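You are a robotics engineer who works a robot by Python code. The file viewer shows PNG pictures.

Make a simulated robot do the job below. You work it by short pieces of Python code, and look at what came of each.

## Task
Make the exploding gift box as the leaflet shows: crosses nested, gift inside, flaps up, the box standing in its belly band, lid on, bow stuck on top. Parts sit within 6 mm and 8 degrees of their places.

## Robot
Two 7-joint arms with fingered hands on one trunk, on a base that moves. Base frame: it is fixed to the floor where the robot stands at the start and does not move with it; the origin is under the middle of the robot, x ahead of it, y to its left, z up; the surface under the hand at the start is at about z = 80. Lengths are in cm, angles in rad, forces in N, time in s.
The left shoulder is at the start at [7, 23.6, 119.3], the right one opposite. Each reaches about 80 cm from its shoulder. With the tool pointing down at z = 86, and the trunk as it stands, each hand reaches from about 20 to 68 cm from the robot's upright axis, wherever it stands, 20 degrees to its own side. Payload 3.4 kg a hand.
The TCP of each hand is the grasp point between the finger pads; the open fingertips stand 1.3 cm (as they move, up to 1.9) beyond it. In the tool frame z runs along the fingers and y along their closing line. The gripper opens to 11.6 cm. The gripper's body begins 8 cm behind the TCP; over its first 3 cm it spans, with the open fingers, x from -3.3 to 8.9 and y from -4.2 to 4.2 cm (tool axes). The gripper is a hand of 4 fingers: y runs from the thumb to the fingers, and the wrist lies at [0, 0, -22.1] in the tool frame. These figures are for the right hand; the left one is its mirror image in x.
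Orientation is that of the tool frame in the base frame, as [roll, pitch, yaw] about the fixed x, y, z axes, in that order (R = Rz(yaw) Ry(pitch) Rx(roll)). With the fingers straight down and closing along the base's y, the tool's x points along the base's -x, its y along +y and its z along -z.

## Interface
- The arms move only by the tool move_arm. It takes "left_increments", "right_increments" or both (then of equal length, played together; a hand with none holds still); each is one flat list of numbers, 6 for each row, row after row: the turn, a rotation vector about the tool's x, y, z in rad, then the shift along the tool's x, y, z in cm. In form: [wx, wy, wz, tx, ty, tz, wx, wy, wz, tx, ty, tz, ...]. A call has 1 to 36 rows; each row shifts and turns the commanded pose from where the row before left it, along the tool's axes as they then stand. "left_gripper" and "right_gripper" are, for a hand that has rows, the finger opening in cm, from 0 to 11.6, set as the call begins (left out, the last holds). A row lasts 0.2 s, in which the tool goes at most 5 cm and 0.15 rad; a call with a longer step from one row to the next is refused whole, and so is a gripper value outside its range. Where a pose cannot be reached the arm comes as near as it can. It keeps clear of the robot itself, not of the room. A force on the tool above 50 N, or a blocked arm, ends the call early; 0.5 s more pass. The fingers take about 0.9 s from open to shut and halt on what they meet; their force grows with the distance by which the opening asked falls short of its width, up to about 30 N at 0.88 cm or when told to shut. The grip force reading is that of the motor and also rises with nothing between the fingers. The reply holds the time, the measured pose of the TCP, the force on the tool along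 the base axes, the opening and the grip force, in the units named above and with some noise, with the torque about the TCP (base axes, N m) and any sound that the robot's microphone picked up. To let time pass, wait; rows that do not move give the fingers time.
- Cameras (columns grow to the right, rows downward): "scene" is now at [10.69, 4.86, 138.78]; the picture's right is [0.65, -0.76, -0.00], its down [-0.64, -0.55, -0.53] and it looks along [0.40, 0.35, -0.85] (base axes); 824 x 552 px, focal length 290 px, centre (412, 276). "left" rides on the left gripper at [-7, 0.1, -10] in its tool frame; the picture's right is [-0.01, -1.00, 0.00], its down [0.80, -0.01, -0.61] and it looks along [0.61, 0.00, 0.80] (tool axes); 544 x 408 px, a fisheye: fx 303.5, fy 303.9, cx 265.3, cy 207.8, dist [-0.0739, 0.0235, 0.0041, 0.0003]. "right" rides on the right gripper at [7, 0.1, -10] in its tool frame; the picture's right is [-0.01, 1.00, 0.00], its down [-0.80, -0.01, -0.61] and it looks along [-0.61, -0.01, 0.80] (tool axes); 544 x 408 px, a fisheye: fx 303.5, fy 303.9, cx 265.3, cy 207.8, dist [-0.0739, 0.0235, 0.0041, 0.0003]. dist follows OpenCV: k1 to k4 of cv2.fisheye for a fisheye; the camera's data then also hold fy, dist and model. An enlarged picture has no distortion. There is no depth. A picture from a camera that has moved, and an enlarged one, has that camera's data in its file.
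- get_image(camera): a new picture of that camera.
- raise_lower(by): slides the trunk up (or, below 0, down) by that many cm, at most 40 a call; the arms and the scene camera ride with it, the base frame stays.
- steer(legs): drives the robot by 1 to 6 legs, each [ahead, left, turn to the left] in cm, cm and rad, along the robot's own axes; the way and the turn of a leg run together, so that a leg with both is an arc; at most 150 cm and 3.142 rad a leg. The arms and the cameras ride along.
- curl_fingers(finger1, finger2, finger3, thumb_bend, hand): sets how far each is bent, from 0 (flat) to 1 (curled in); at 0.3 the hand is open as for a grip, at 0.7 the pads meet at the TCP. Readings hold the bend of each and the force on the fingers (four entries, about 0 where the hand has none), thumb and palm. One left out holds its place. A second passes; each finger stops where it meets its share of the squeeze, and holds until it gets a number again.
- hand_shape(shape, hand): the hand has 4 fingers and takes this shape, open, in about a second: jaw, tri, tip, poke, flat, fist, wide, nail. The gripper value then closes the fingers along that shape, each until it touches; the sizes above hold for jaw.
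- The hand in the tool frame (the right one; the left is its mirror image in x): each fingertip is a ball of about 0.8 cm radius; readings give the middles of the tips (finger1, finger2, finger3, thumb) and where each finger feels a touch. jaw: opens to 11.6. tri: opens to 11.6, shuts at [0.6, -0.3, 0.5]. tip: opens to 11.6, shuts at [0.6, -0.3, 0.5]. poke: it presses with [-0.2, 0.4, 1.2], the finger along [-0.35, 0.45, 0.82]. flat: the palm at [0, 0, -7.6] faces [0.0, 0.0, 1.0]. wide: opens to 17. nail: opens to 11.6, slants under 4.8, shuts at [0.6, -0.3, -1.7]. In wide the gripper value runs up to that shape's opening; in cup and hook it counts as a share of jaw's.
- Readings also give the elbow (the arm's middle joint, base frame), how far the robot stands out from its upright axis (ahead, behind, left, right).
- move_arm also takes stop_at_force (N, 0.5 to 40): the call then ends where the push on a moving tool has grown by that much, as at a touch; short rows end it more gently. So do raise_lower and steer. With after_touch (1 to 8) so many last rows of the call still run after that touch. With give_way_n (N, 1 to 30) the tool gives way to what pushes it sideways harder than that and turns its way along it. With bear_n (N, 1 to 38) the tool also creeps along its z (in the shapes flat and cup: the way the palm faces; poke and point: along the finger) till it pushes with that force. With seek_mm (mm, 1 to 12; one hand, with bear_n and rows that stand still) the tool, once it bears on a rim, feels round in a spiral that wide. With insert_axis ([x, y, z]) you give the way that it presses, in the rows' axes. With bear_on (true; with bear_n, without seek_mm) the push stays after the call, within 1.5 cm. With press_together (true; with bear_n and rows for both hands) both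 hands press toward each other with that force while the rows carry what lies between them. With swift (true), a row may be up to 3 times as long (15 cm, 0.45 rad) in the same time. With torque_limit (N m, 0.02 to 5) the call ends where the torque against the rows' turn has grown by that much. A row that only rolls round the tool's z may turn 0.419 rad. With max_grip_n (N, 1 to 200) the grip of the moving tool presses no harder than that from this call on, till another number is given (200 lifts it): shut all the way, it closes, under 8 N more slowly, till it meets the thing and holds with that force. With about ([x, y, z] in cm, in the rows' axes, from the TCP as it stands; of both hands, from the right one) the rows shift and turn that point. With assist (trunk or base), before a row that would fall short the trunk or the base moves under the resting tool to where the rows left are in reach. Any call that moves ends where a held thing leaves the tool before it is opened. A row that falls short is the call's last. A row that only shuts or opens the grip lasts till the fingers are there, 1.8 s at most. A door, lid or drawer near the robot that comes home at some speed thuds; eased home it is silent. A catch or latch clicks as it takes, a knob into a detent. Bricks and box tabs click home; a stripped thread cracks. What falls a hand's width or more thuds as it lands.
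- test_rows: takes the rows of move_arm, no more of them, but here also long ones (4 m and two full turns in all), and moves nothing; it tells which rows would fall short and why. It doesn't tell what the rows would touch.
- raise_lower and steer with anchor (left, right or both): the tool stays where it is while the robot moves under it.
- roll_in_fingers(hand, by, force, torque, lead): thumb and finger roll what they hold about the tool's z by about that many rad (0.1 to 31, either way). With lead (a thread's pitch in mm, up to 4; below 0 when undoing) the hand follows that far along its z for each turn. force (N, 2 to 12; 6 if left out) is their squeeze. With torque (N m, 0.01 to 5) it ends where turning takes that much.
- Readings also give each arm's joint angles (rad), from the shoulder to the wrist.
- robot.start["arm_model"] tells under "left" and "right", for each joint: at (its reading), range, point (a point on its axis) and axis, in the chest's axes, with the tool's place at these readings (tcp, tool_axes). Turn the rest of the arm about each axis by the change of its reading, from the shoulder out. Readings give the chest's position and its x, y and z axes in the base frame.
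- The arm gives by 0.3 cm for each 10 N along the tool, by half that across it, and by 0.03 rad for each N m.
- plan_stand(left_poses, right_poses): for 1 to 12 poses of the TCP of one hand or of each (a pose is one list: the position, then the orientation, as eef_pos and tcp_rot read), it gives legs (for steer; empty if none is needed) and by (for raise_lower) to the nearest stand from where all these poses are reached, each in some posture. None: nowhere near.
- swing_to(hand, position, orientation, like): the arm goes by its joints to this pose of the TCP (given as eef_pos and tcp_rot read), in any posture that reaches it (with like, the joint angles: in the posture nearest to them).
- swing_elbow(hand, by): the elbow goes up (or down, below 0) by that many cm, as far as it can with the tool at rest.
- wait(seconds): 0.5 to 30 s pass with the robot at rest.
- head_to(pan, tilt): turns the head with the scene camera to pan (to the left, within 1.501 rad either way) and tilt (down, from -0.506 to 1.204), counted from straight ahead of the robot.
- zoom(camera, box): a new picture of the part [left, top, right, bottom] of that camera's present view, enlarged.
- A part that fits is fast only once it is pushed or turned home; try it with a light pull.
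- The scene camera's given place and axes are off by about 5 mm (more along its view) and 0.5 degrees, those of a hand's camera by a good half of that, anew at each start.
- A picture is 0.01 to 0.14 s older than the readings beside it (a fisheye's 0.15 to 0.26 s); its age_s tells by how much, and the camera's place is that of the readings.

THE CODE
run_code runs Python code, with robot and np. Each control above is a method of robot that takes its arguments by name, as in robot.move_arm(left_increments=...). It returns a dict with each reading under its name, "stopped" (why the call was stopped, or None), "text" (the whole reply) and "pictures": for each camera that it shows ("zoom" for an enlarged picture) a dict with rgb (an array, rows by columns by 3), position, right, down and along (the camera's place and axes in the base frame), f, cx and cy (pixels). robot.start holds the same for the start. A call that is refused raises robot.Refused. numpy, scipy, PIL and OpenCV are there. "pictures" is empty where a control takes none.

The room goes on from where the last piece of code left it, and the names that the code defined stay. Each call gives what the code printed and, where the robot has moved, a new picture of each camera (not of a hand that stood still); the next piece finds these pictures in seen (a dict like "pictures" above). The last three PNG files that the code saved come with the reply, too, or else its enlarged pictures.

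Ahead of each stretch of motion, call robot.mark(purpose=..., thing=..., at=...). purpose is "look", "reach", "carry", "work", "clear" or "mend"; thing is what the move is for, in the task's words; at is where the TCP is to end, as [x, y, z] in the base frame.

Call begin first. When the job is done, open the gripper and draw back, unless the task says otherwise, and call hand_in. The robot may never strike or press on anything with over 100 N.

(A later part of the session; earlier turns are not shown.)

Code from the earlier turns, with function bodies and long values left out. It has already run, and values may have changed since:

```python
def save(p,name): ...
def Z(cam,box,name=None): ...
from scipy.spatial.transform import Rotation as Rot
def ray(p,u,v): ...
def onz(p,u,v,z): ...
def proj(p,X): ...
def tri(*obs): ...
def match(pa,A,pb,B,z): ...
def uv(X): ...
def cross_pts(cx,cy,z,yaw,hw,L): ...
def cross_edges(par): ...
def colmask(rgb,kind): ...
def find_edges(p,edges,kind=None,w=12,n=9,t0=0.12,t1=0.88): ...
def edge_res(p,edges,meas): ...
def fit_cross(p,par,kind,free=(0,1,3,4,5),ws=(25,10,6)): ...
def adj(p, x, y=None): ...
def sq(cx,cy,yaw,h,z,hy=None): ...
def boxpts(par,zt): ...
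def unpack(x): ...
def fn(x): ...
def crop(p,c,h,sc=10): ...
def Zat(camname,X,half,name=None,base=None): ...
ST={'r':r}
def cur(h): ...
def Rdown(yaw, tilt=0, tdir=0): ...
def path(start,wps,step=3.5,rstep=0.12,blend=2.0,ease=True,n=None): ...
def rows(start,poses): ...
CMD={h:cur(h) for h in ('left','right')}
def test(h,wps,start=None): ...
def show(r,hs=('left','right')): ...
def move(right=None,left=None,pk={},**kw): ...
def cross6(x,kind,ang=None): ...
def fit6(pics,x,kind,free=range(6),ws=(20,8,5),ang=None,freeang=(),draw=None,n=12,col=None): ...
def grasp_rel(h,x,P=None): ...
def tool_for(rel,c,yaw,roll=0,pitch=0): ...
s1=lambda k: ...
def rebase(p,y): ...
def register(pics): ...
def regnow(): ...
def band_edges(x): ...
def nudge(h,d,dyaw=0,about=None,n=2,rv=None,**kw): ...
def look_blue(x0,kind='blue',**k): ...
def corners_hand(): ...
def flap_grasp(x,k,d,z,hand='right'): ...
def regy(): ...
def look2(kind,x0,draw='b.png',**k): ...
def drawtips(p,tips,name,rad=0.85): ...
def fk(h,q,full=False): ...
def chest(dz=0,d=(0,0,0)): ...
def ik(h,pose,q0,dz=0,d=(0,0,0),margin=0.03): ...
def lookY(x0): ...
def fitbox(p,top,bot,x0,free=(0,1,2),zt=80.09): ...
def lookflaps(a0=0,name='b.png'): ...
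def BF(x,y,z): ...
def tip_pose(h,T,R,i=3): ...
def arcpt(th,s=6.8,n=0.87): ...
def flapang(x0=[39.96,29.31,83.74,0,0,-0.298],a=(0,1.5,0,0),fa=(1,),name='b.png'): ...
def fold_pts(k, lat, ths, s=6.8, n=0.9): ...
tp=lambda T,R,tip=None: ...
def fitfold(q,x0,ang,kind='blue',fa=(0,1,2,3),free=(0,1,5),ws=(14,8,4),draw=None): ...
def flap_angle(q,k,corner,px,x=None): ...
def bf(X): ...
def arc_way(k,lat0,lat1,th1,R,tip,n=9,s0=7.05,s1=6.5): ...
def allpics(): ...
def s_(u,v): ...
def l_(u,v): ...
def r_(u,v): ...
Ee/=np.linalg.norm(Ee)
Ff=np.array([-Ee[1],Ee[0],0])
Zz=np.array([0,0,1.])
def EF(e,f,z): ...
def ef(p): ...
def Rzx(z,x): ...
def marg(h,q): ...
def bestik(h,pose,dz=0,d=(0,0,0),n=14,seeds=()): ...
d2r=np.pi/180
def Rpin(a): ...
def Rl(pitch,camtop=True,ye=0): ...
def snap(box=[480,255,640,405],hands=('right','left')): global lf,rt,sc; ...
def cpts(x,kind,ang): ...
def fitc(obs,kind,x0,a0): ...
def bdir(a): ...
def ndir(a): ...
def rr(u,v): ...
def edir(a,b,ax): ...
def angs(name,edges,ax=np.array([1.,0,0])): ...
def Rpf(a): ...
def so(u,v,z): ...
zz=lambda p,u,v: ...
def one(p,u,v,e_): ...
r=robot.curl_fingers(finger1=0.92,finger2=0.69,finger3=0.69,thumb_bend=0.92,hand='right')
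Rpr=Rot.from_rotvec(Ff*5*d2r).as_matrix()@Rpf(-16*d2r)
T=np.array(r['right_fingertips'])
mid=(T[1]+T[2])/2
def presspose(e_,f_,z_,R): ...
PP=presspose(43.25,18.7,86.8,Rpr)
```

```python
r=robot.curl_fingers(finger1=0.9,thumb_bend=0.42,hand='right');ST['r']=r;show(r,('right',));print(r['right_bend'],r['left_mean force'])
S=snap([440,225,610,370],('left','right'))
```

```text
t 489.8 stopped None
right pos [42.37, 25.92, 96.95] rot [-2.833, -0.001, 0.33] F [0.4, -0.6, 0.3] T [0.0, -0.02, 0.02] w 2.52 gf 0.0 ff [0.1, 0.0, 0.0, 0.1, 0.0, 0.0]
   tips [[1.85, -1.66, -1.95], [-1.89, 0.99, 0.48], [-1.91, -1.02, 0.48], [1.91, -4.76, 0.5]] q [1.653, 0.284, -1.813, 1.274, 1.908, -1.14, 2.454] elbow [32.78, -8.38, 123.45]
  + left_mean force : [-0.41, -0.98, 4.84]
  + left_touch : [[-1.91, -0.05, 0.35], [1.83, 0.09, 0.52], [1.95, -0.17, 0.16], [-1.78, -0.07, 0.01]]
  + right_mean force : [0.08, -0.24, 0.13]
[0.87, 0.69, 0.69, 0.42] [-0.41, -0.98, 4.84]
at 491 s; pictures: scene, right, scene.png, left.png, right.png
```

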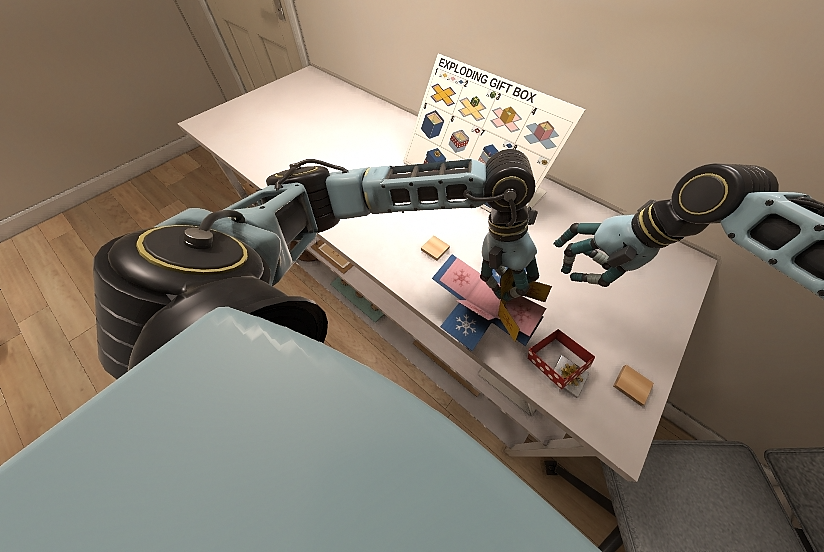

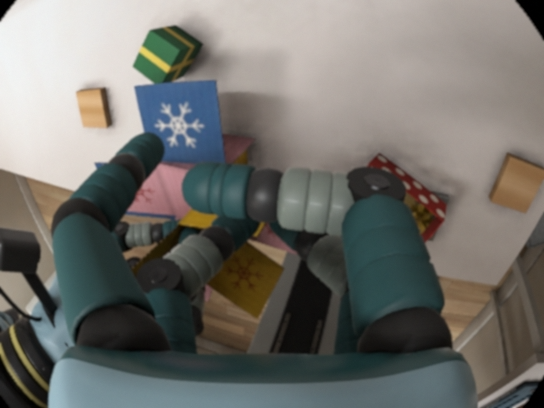

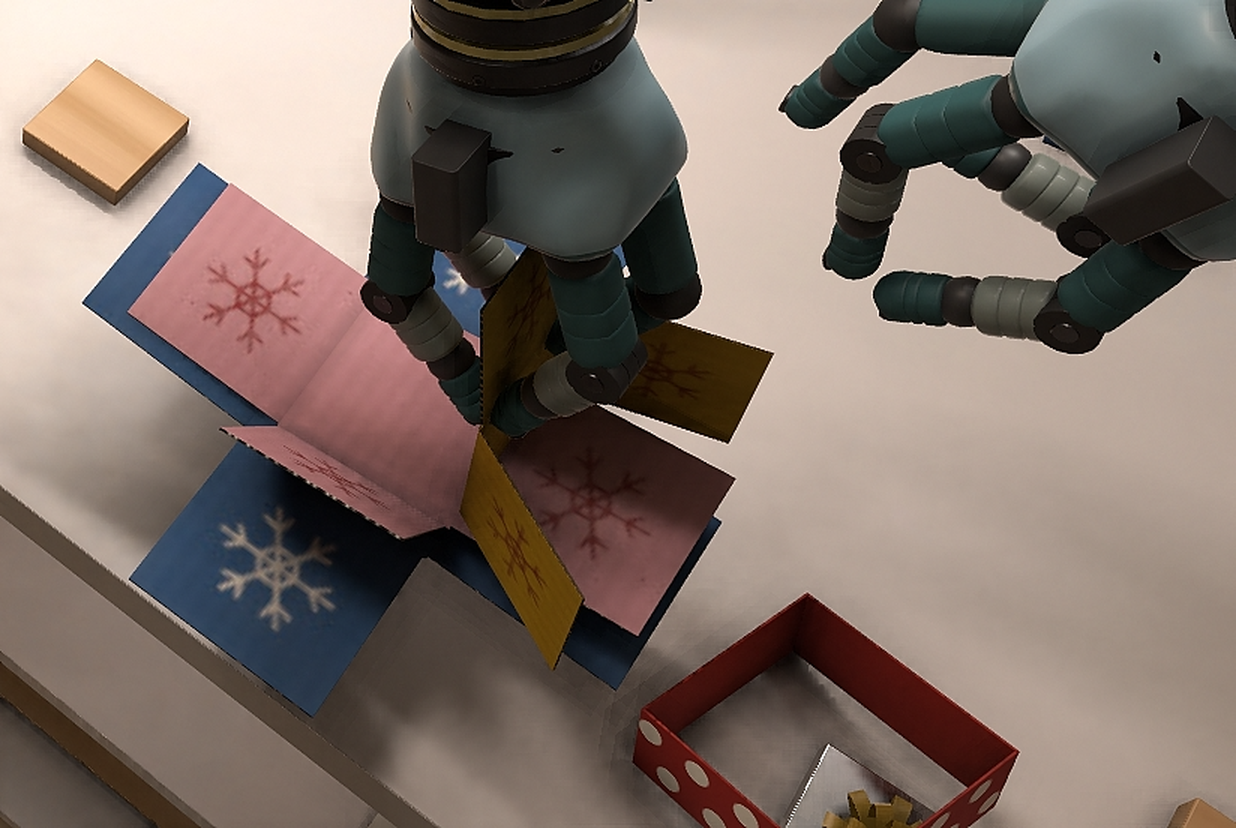

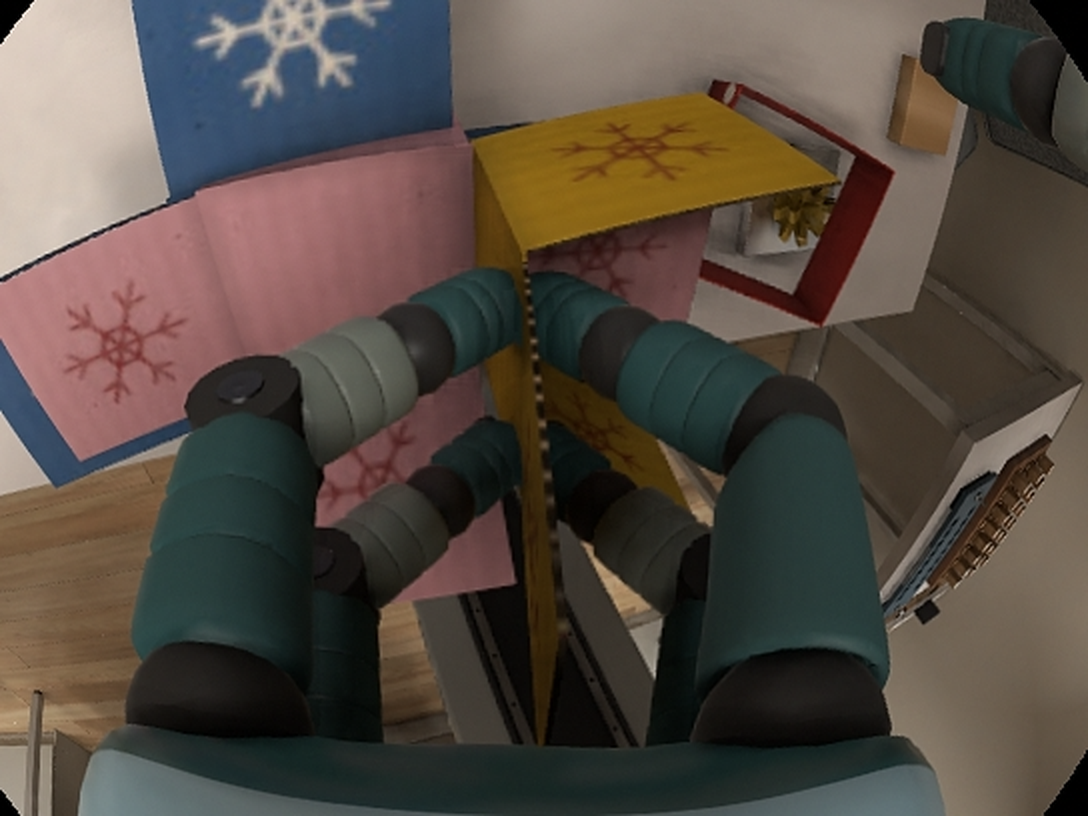

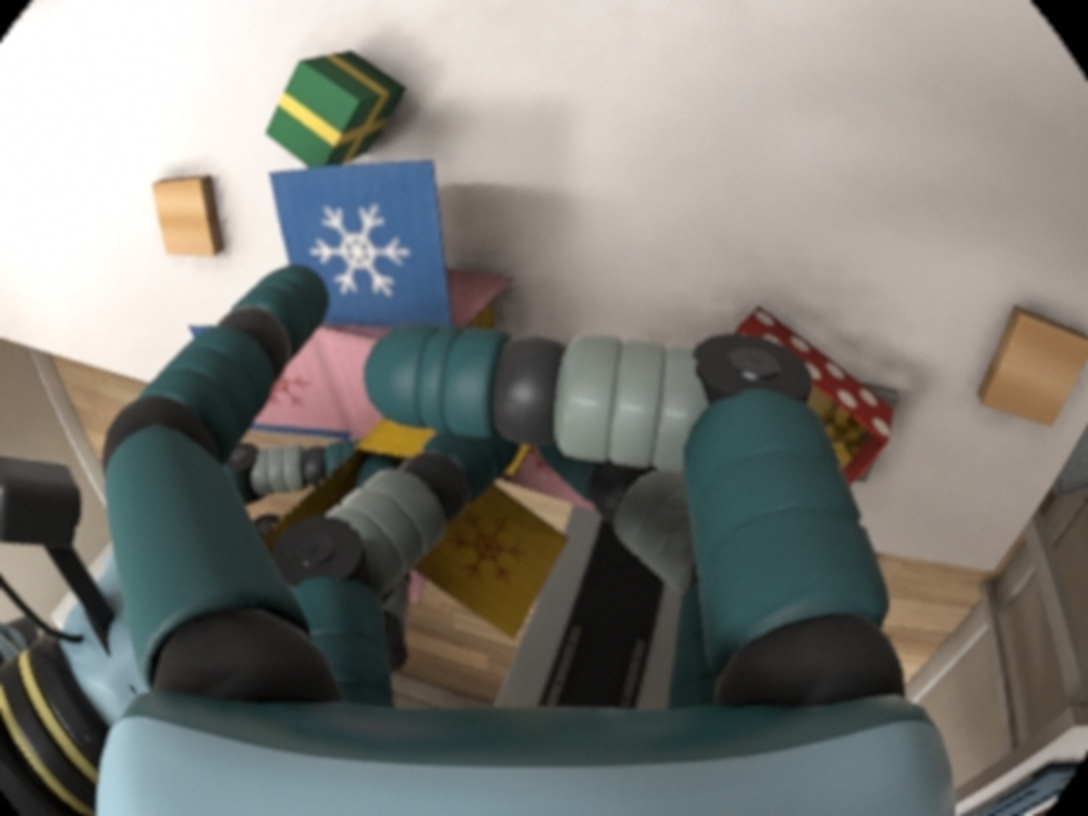

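```python
for nm,ob in dict(PCD=(s_(595,404),l_(473,143)),BDhC=(r_(453,327),l_(452,127)),BAtipD=(s_(199,163),r_(190,326)),YDtipC=(s_(728,442),l_(704,94))).items():
    X,e=tri(*ob);print(nm,ef(X).round(2),e)
print('PD tip C',ef(onz(*r_(512,279),80.1)).round(2))
for z_ in (85.5,86,86.5,87,87.5):
    print(z_,'BDtipC',ef(onz(*r_(432,161),z_)).round(2),'BDtipA',ef(onz(*r_(271,174),z_)).round(2),'BDhA',ef(onz(*l_(169,203),z_)).round(2),'PAD',ef(onz(*l_(196,191),z_)).round(2))
```

```text
PCD [42.6  16.97 87.23] [1.0, 1.0]
BDhC [42.48 18.12 85.69] [0.07, 0.07]
BAtipD [41.94 33.41 88.05] [0.13, 0.13]
YDtipC [43.88 11.67 88.24] [0.12, 0.12]
PD tip C [42.36 17.29 80.1 ]
85.5 BDtipC [49.9  18.64 85.5 ] BDtipA [49.48 27.26 85.5 ] BDhA [41.99 26.37 85.5 ] PAD [42.11 25.5  85.5 ]
86 BDtipC [50.03 18.39 86.  ] BDtipA [49.61 26.81 86.  ] BDhA [42.12 26.23 86.  ] PAD [42.23 25.39 86.  ]
86.5 BDtipC [50.16 18.13 86.5 ] BDtipA [49.75 26.35 86.5 ] BDhA [42.24 26.09 86.5 ] PAD [42.35 25.27 86.5 ]
87 BDtipC [50.29 17.88 87.  ] BDtipA [49.89 25.89 87.  ] BDhA [42.37 25.95 87.  ] PAD [42.47 25.16 87.  ]
87.5 BDtipC [50.41 17.62 87.5 ] BDtipA [50.03 25.43 87.5 ] BDhA [42.49 25.81 87.5 ] PAD [42.6  25.04 87.5 ]
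at 491 s; pictures: none, as the robot has not moved
```

```python
T=np.array(ST['r']['right_fingertips']);mid=(T[1]+T[2])/2
Rpr=Rot.from_rotvec(Ff*4*d2r).as_matrix()@Rpf(-14*d2r)
PP=presspose(43.65,20.1,86.85,Rpr);print(ef(PP).round(2),[ef(PP+Rpr@t).round(2) for t in T])
CMD['right']=cur('right')
wr=[(PP+2.5*Ee-1.5*Ff+3.5*Zz,Rpr),(PP+0.1*Ee+0.9*Zz,Rpr)]
test('right',wr+[(PP-5.5*Zz,Rpr)])
robot.mark(purpose='mend',thing='blue cross',at=list(PP))
r=move(right=wr,pk=dict(step=1.5))
S=snap([440,225,610,370],('left','right'))
```

```text
[45.58 19.97 87.18] [array([47.58, 21.11, 89.34]), array([43.64, 19.12, 86.61]), array([43.66, 21.08, 87.09]), array([47.53, 24.71, 87.71])]
every row is in reach
right fingertips at the last pose, as now bent (base frame): [[38.5, 35.3, 84.4], [35.3, 32.2, 81.2], [34.7, 34.0, 81.6], [37.2, 38.7, 82.3]]
t 498.1 stopped None
right pos [36.95, 33.65, 88.2] rot [-2.902, 0.07, 0.323] F [-0.5, 0.0, 1.1] T [0.0, 0.07, -0.02] w 2.73 gf 0.3 ff [0.0, 1.4, 0.1, 0.0, 0.0, 0.0]
   tips [[1.94, -1.84, -2.41], [-1.99, 0.9, 0.38], [-1.91, -1.02, 0.48], [1.92, -4.9, 0.5]] q [1.471, -0.098, -1.874, 0.908, 1.883, -1.119, 2.491] elbow [29.46, 1.44, 117.94]
  + left_touch : [[-1.88, 0.18, 0.28], [1.9, 0.12, 0.52], [1.97, -0.12, 0.06], [-1.75, -0.19, 0.13]]
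  + right_touch : [None, [-1.38, 0.86, 1.44], None, None]
  + right joints allow a turn about the tool's z of : [0.524, -5.411]
at 499 s; pictures: scene, right, scene.png, left.png, right.png
```

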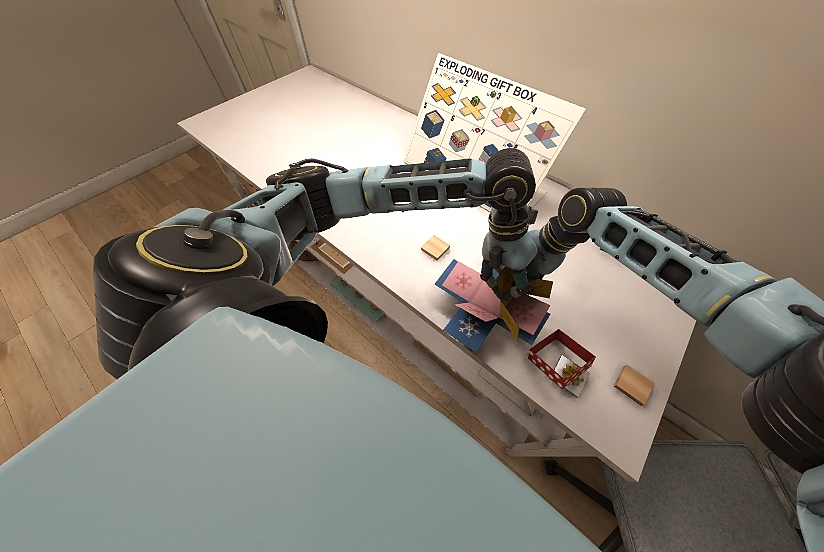

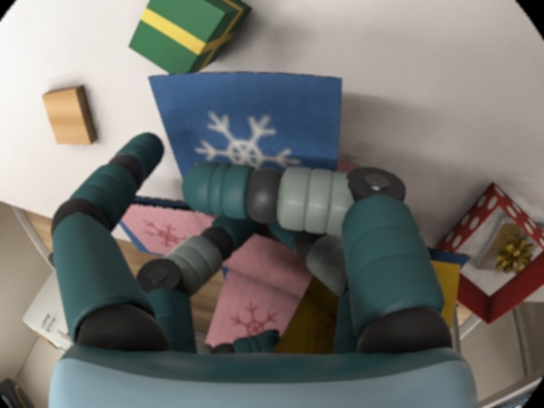

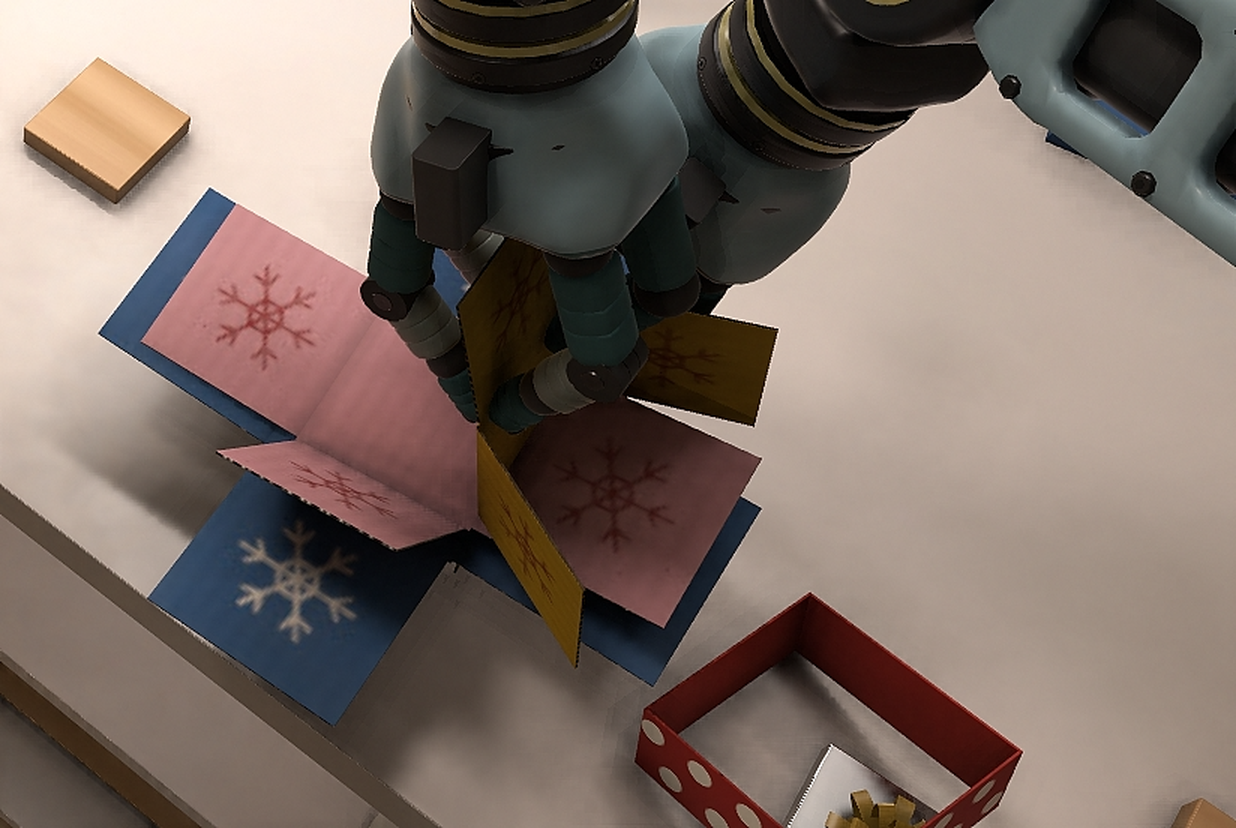

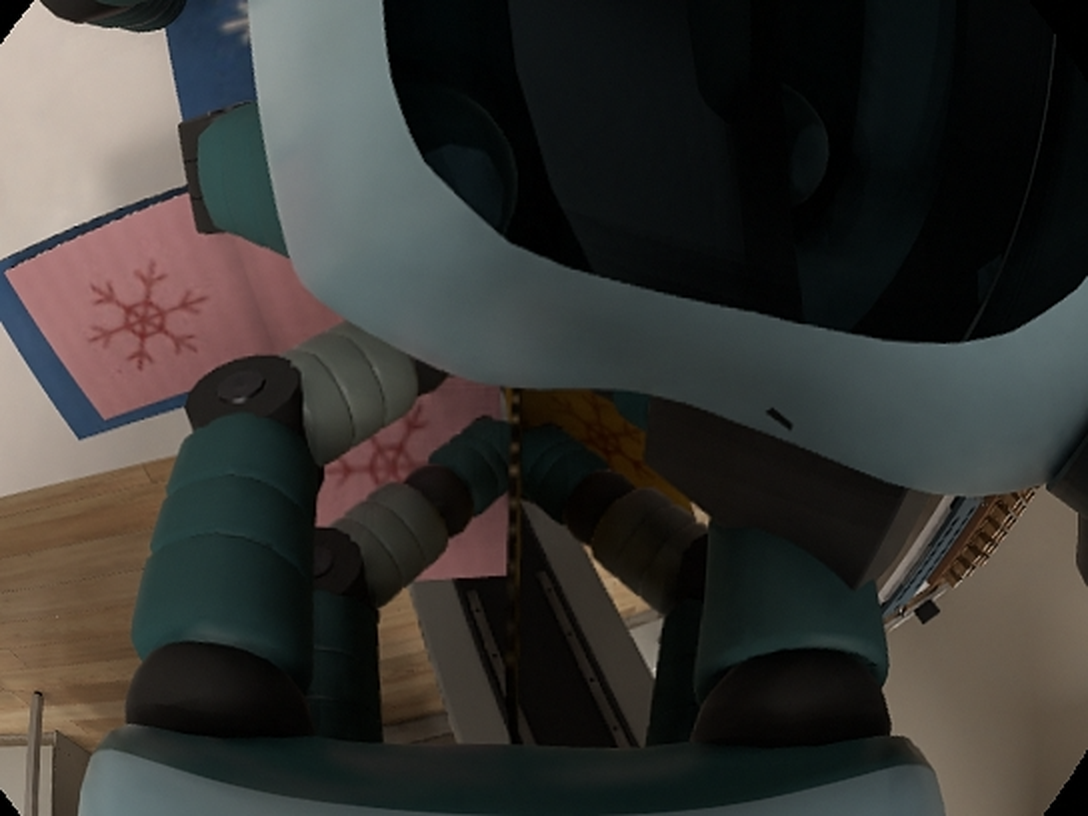

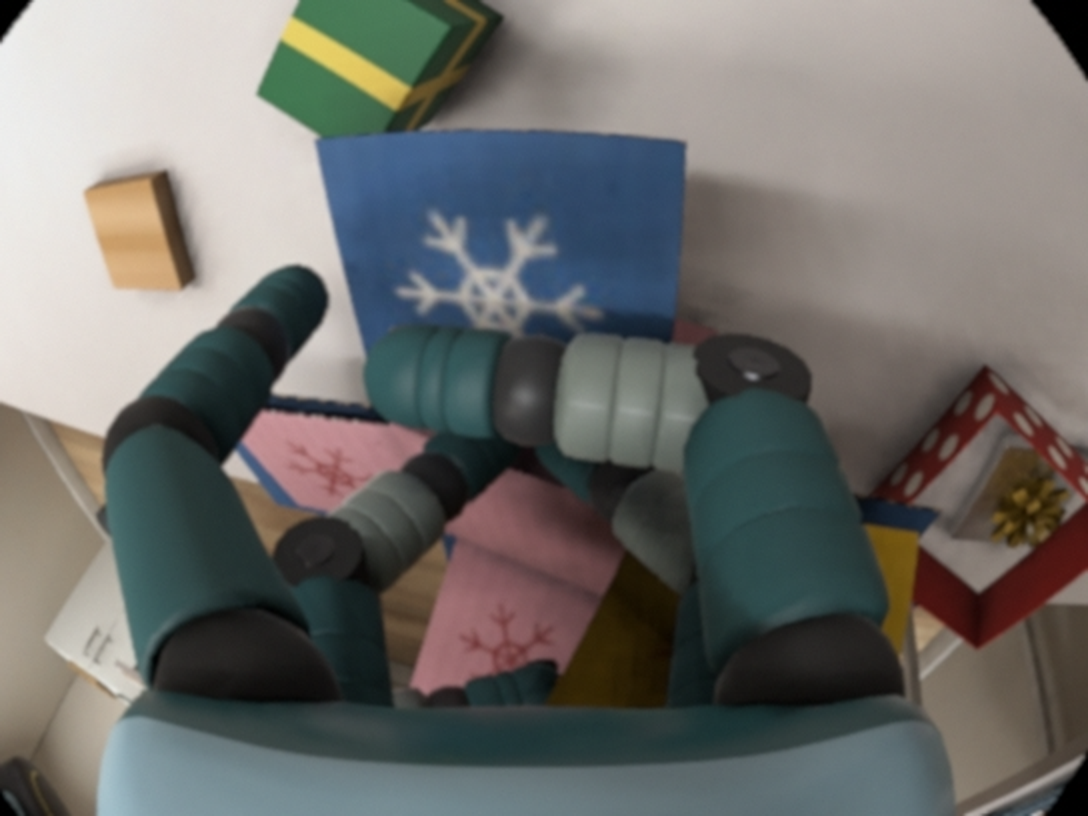

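```python
PT={}
for nm,ob in dict(PAtipD=(s_(236,205),l_(5,270),r_(247,411)),PAtipB=(s_(142,342),l_(105,420),r_(298,508)),BAtipB=(s_(99,333),l_(79,439)),B2D=(s_(761,508),r_(937,511)),YDtipC=(s_(754,425),r_(918,534))).items():
    X,e=tri(*ob);PT[nm]=X;print(nm,ef(X).round(2),e)
for z_ in (86,86.5,87,87.5,88):
    print(z_,'PCD',ef(onz(*s_(627,398),z_)).round(2),'PBC',ef(onz(*s_(470,528),z_)).round(2),'PAB',ef(onz(*s_(298,440),z_)).round(2),'BDtipC',ef(onz(*r_(685,142),z_-2)).round(2),'BDtipA',ef(onz(*r_(317,141),z_-1)).round(2))
P_,R_=cur('right');print([ef(P_+R_@np.array(t)).round(2) for t in ST['r']['right_fingertips']])
```

```text
PAtipD [41.86 31.18 86.55] [0.5, 0.54, 1.03]
PAtipB [35.29 31.04 85.24] [0.07, 0.14, 0.2]
BAtipB [34.71 32.77 84.96] [0.03, 0.03]
B2D [42.83  9.39 87.47] [0.11, 0.11]
YDtipC [44.23 11.21 89.54] [0.13, 0.13]
86 PCD [44.75 15.27 86.  ] PBC [36.27 17.1  86.  ] PAB [35.24 23.88 86.  ] BDtipC [49.85 17.23 84.  ] BDtipA [50.02 25.95 85.  ]
86.5 PCD [44.4  15.27 86.5 ] PBC [35.99 17.08 86.5 ] PAB [34.98 23.81 86.5 ] BDtipC [49.98 17.23 84.5 ] BDtipA [50.15 25.61 85.5 ]
87 PCD [44.05 15.28 87.  ] PBC [35.71 17.07 87.  ] PAB [34.71 23.73 87.  ] BDtipC [50.11 17.24 85.  ] BDtipA [50.28 25.27 86.  ]
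87.5 PCD [43.69 15.28 87.5 ] PBC [35.44 17.06 87.5 ] PAB [34.44 23.66 87.5 ] BDtipC [50.24 17.25 85.5 ] BDtipA [50.41 24.93 86.5 ]
88 PCD [43.34 15.28 88.  ] PBC [35.16 17.04 88.  ] PAB [34.18 23.58 88.  ] BDtipC [50.37 17.25 86.  ] BDtipA [50.55 24.59 87.  ]
[array([47.91, 21.26, 90.84]), array([43.75, 19.27, 87.76]), array([43.86, 21.16, 88.11]), array([47.75, 24.92, 88.74])]
at 499 s; pictures: none, as the robot has not moved
```

```python
def bear(h,F,n=36,dirw=-Zz,**kw):
    R_=cur(h)[1]
    r=robot.move_arm(**{h+'_increments':[0.]*6*n},bear_n=F,insert_axis=list(map(float,R_.T@dirw)),**kw);ST['r']=r;CMD[h]=cur(h)
    print('t',r['clock'],r['stopped'],'ef',ef(cur(h)[0]).round(2),'F',r.get(h+'_mean force'),'ff',r[h+'_finger forces'],'otherF',r.get(('left' if h=='right' else 'right')+'_mean force'))
    return r
robot.mark(purpose='mend',thing='blue cross',at=list(cur('right')[0]-[0,0,5]))
r=bear('right',15,n=12,bear_on=True);show(r,('right','left'))
S=snap([440,225,610,370],('left','right'))
```

```text
t 502.6 None ef [45.6  20.02 87.18] F [-0.62, -0.71, 9.4] ff [0.1, 3.0, 0.0, 0.0, 0.1, 0.0] otherF [1.31, -0.2, -1.75]
t 502.6 stopped None
right pos [36.79, 33.56, 87.18] rot [-2.9, 0.075, 0.323] F [-0.5, 0.9, 7.1] T [-0.11, -0.01, 0.0] w 2.73 gf 1.5 ff [0.1, 3.0, 0.0, 0.0, 0.1, 0.0]
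   tips [[1.94, -1.84, -2.41], [-1.86, 0.95, 0.3], [-1.91, -1.02, 0.48], [1.92, -4.9, 0.5]] q [1.443, -0.113, -1.874, 0.869, 1.878, -1.117, 2.47] elbow [28.94, 1.81, 117.45]
left pos [30.73, 29.99, 92.91] rot [-2.799, -0.053, -2.837] F [-0.1, -0.9, 0.7] T [0.12, 0.24, -0.08] w 0.3 gf 25.7 ff [18.0, 28.1, 28.2, 0.0, 18.9, 0.1]
   tips [[-1.88, 0.54, 0.33], [1.98, 0.4, 0.36], [1.84, -0.58, 0.28], [-1.81, -0.63, 0.25]] q [0.908, 0.702, -1.03, 1.868, -1.796, 1.513, -0.567] elbow [4.35, 53.91, 109.14]
  + left_mean force : [1.31, -0.2, -1.75]
  + left_touch : [[-1.85, 0.15, 0.45], [1.8, 0.02, 0.56], [1.86, -0.18, 0.25], [-1.77, -0.07, 0.06]]
  + right_mean force : [-0.62, -0.71, 9.4]
  + right_still pressing with : 15
  + right_touch : [None, [-1.39, 0.96, 1.23], None, None]
  + right joints allow a turn about the tool's z of : [0.524, -5.411]
at 504 s; pictures: scene, right, scene.png, left.png, right.png
```

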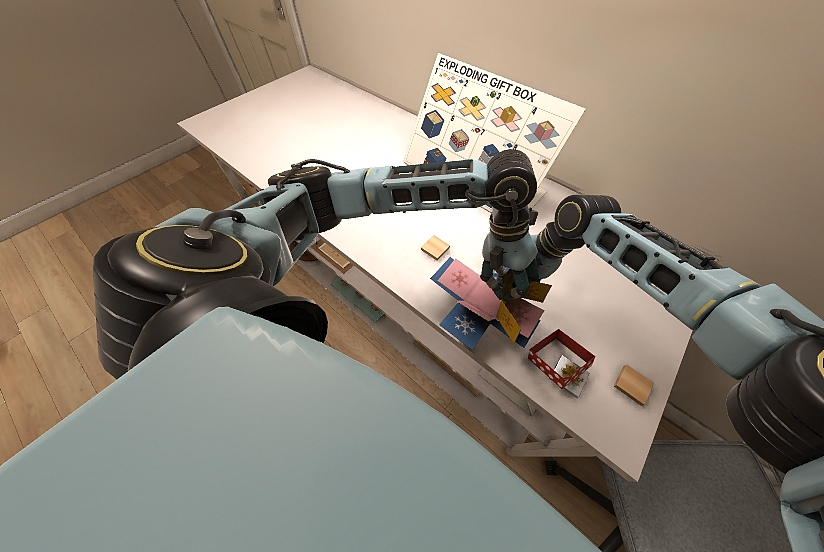

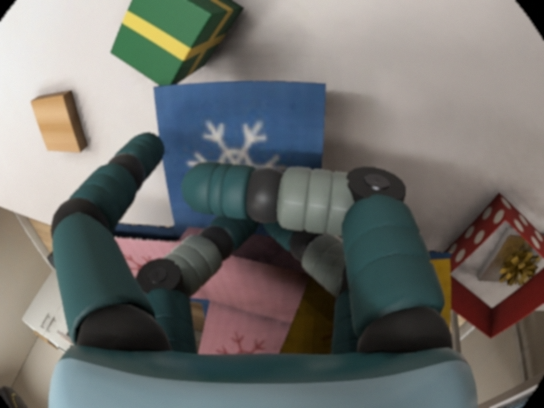

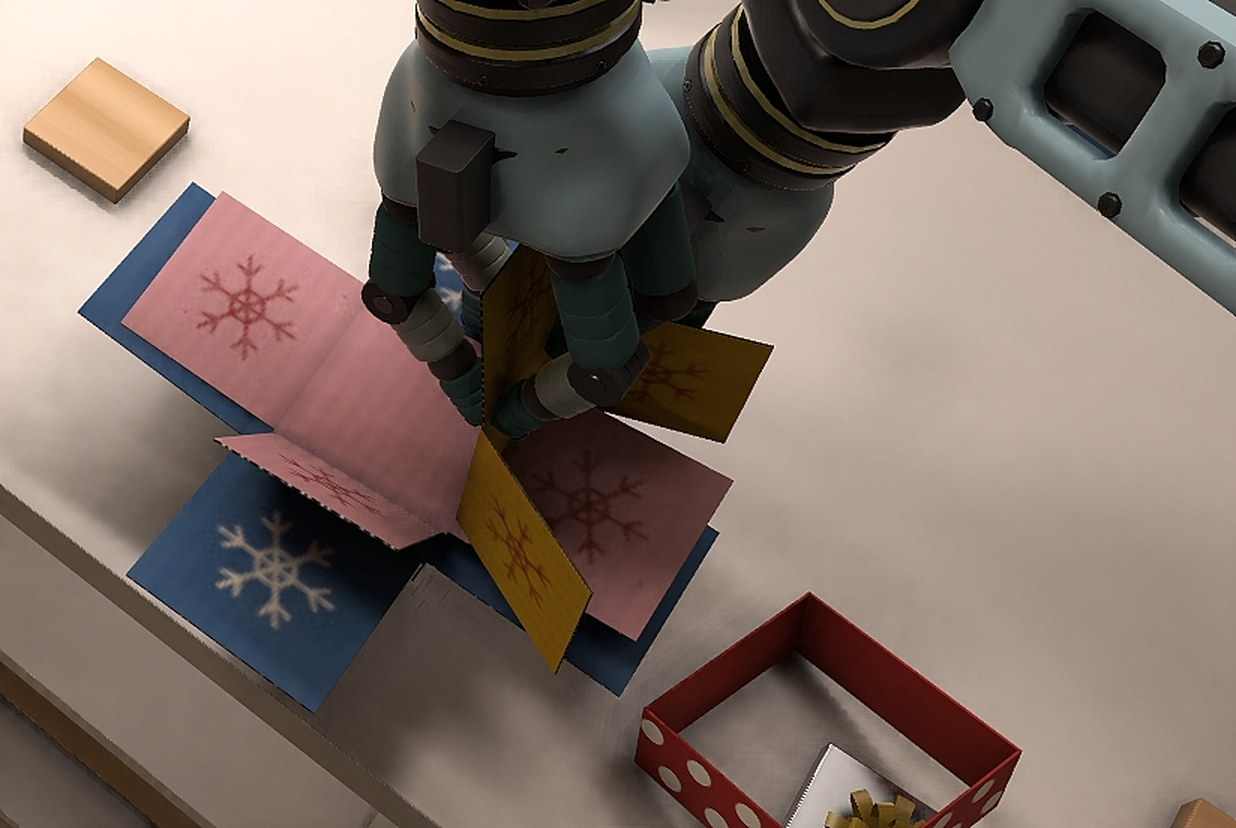

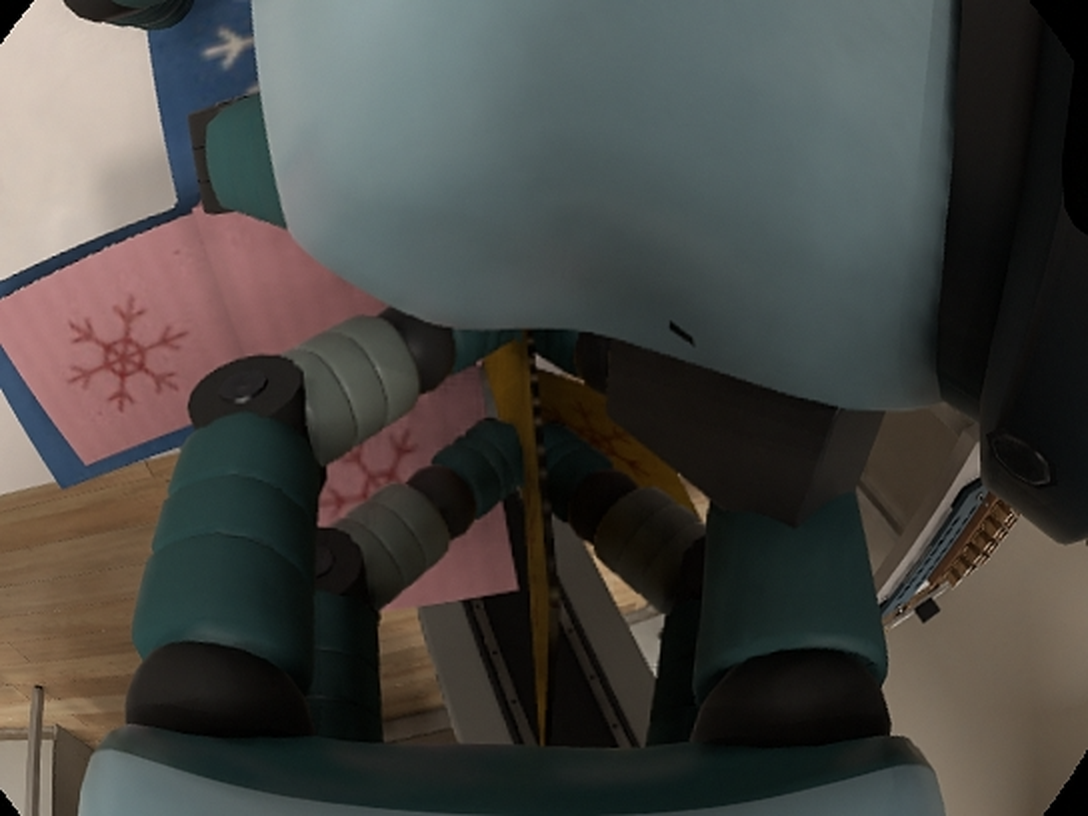

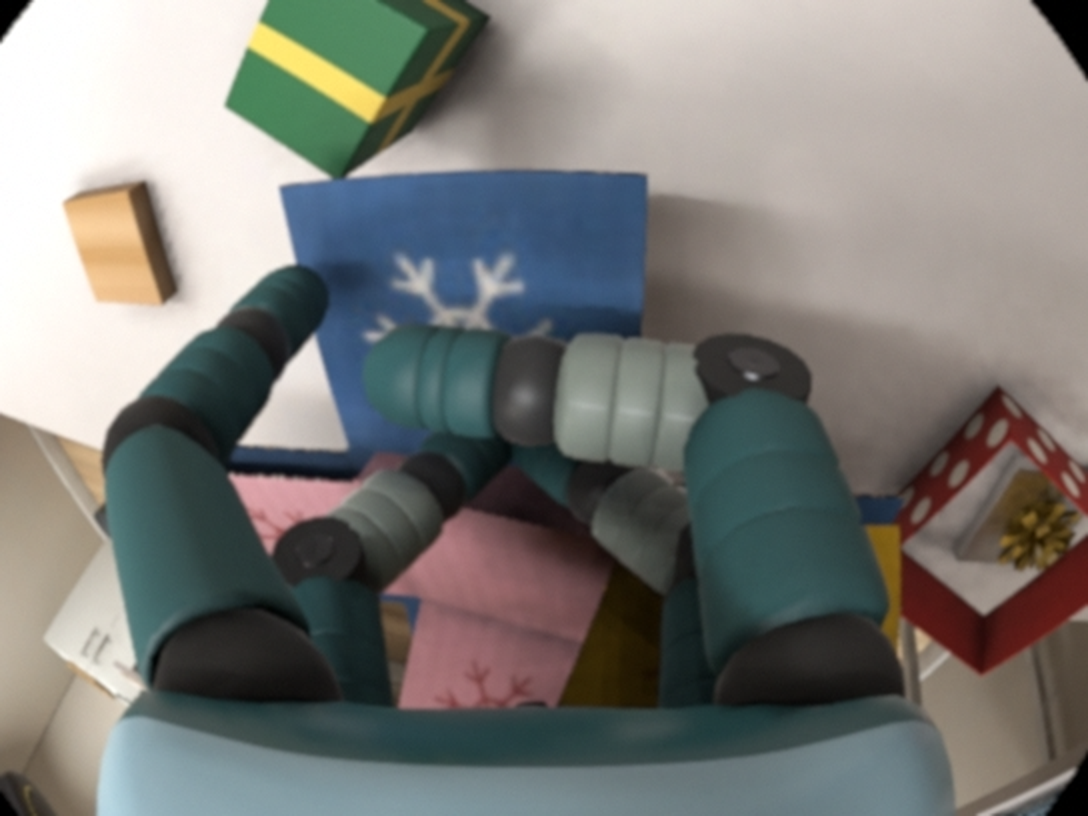

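```python
r=robot.wait(seconds=2);ST['r']=r;show(r);print(ef(cur('right')[0]).round(2),ef(cur('left')[0]).round(2))
S=snap([440,225,610,370],('left','right'))
```

```text
t 507.6 stopped None
left pos [30.77, 29.92, 93.12] rot [-2.795, -0.053, -2.836] F [-0.5, 0.3, -0.7] T [0.04, 0.1, 0.02] w 0.42 gf 26.0 ff [18.6, 27.2, 26.8, 0.0, 16.7, 0.0]
   tips [[-1.91, 0.64, 0.34], [1.91, 0.35, 0.23], [1.88, -0.72, 0.24], [-1.81, -0.36, 0.12]] q [0.908, 0.705, -1.026, 1.873, -1.792, 1.513, -0.564] elbow [4.1, 54.11, 108.91]
right pos [36.79, 33.68, 85.26] rot [-2.902, 0.072, 0.323] F [-0.6, 0.9, 1.8] T [-0.04, 0.03, 0.0] w 2.73 gf 1.7 ff [0.1, 4.1, 0.0, 0.0, 0.1, 0.0]
   tips [[1.94, -1.84, -2.41], [-1.94, 1.0, 0.45], [-1.91, -1.02, 0.48], [1.92, -4.9, 0.5]] q [1.401, -0.129, -1.881, 0.826, 1.861, -1.094, 2.449] elbow [28.62, 1.91, 116.38]
  + left_mean force : [-0.32, 0.57, -0.1]
  + left_touch : [[-1.94, 0.13, 0.27], [1.7, -0.11, 0.39], [1.9, -0.36, 0.21], [-1.69, 0.07, 0.19]]
  + right_mean force : [1.17, -0.65, 7.28]
  + right_still pressing with : 15
  + right_touch : [None, [-2.35, 1.0, 1.27], None, None]
[45.64 20.13 85.26] [38.73 18.5  93.12]
at 509 s; pictures: scene, right, scene.png, left.png, right.png
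```

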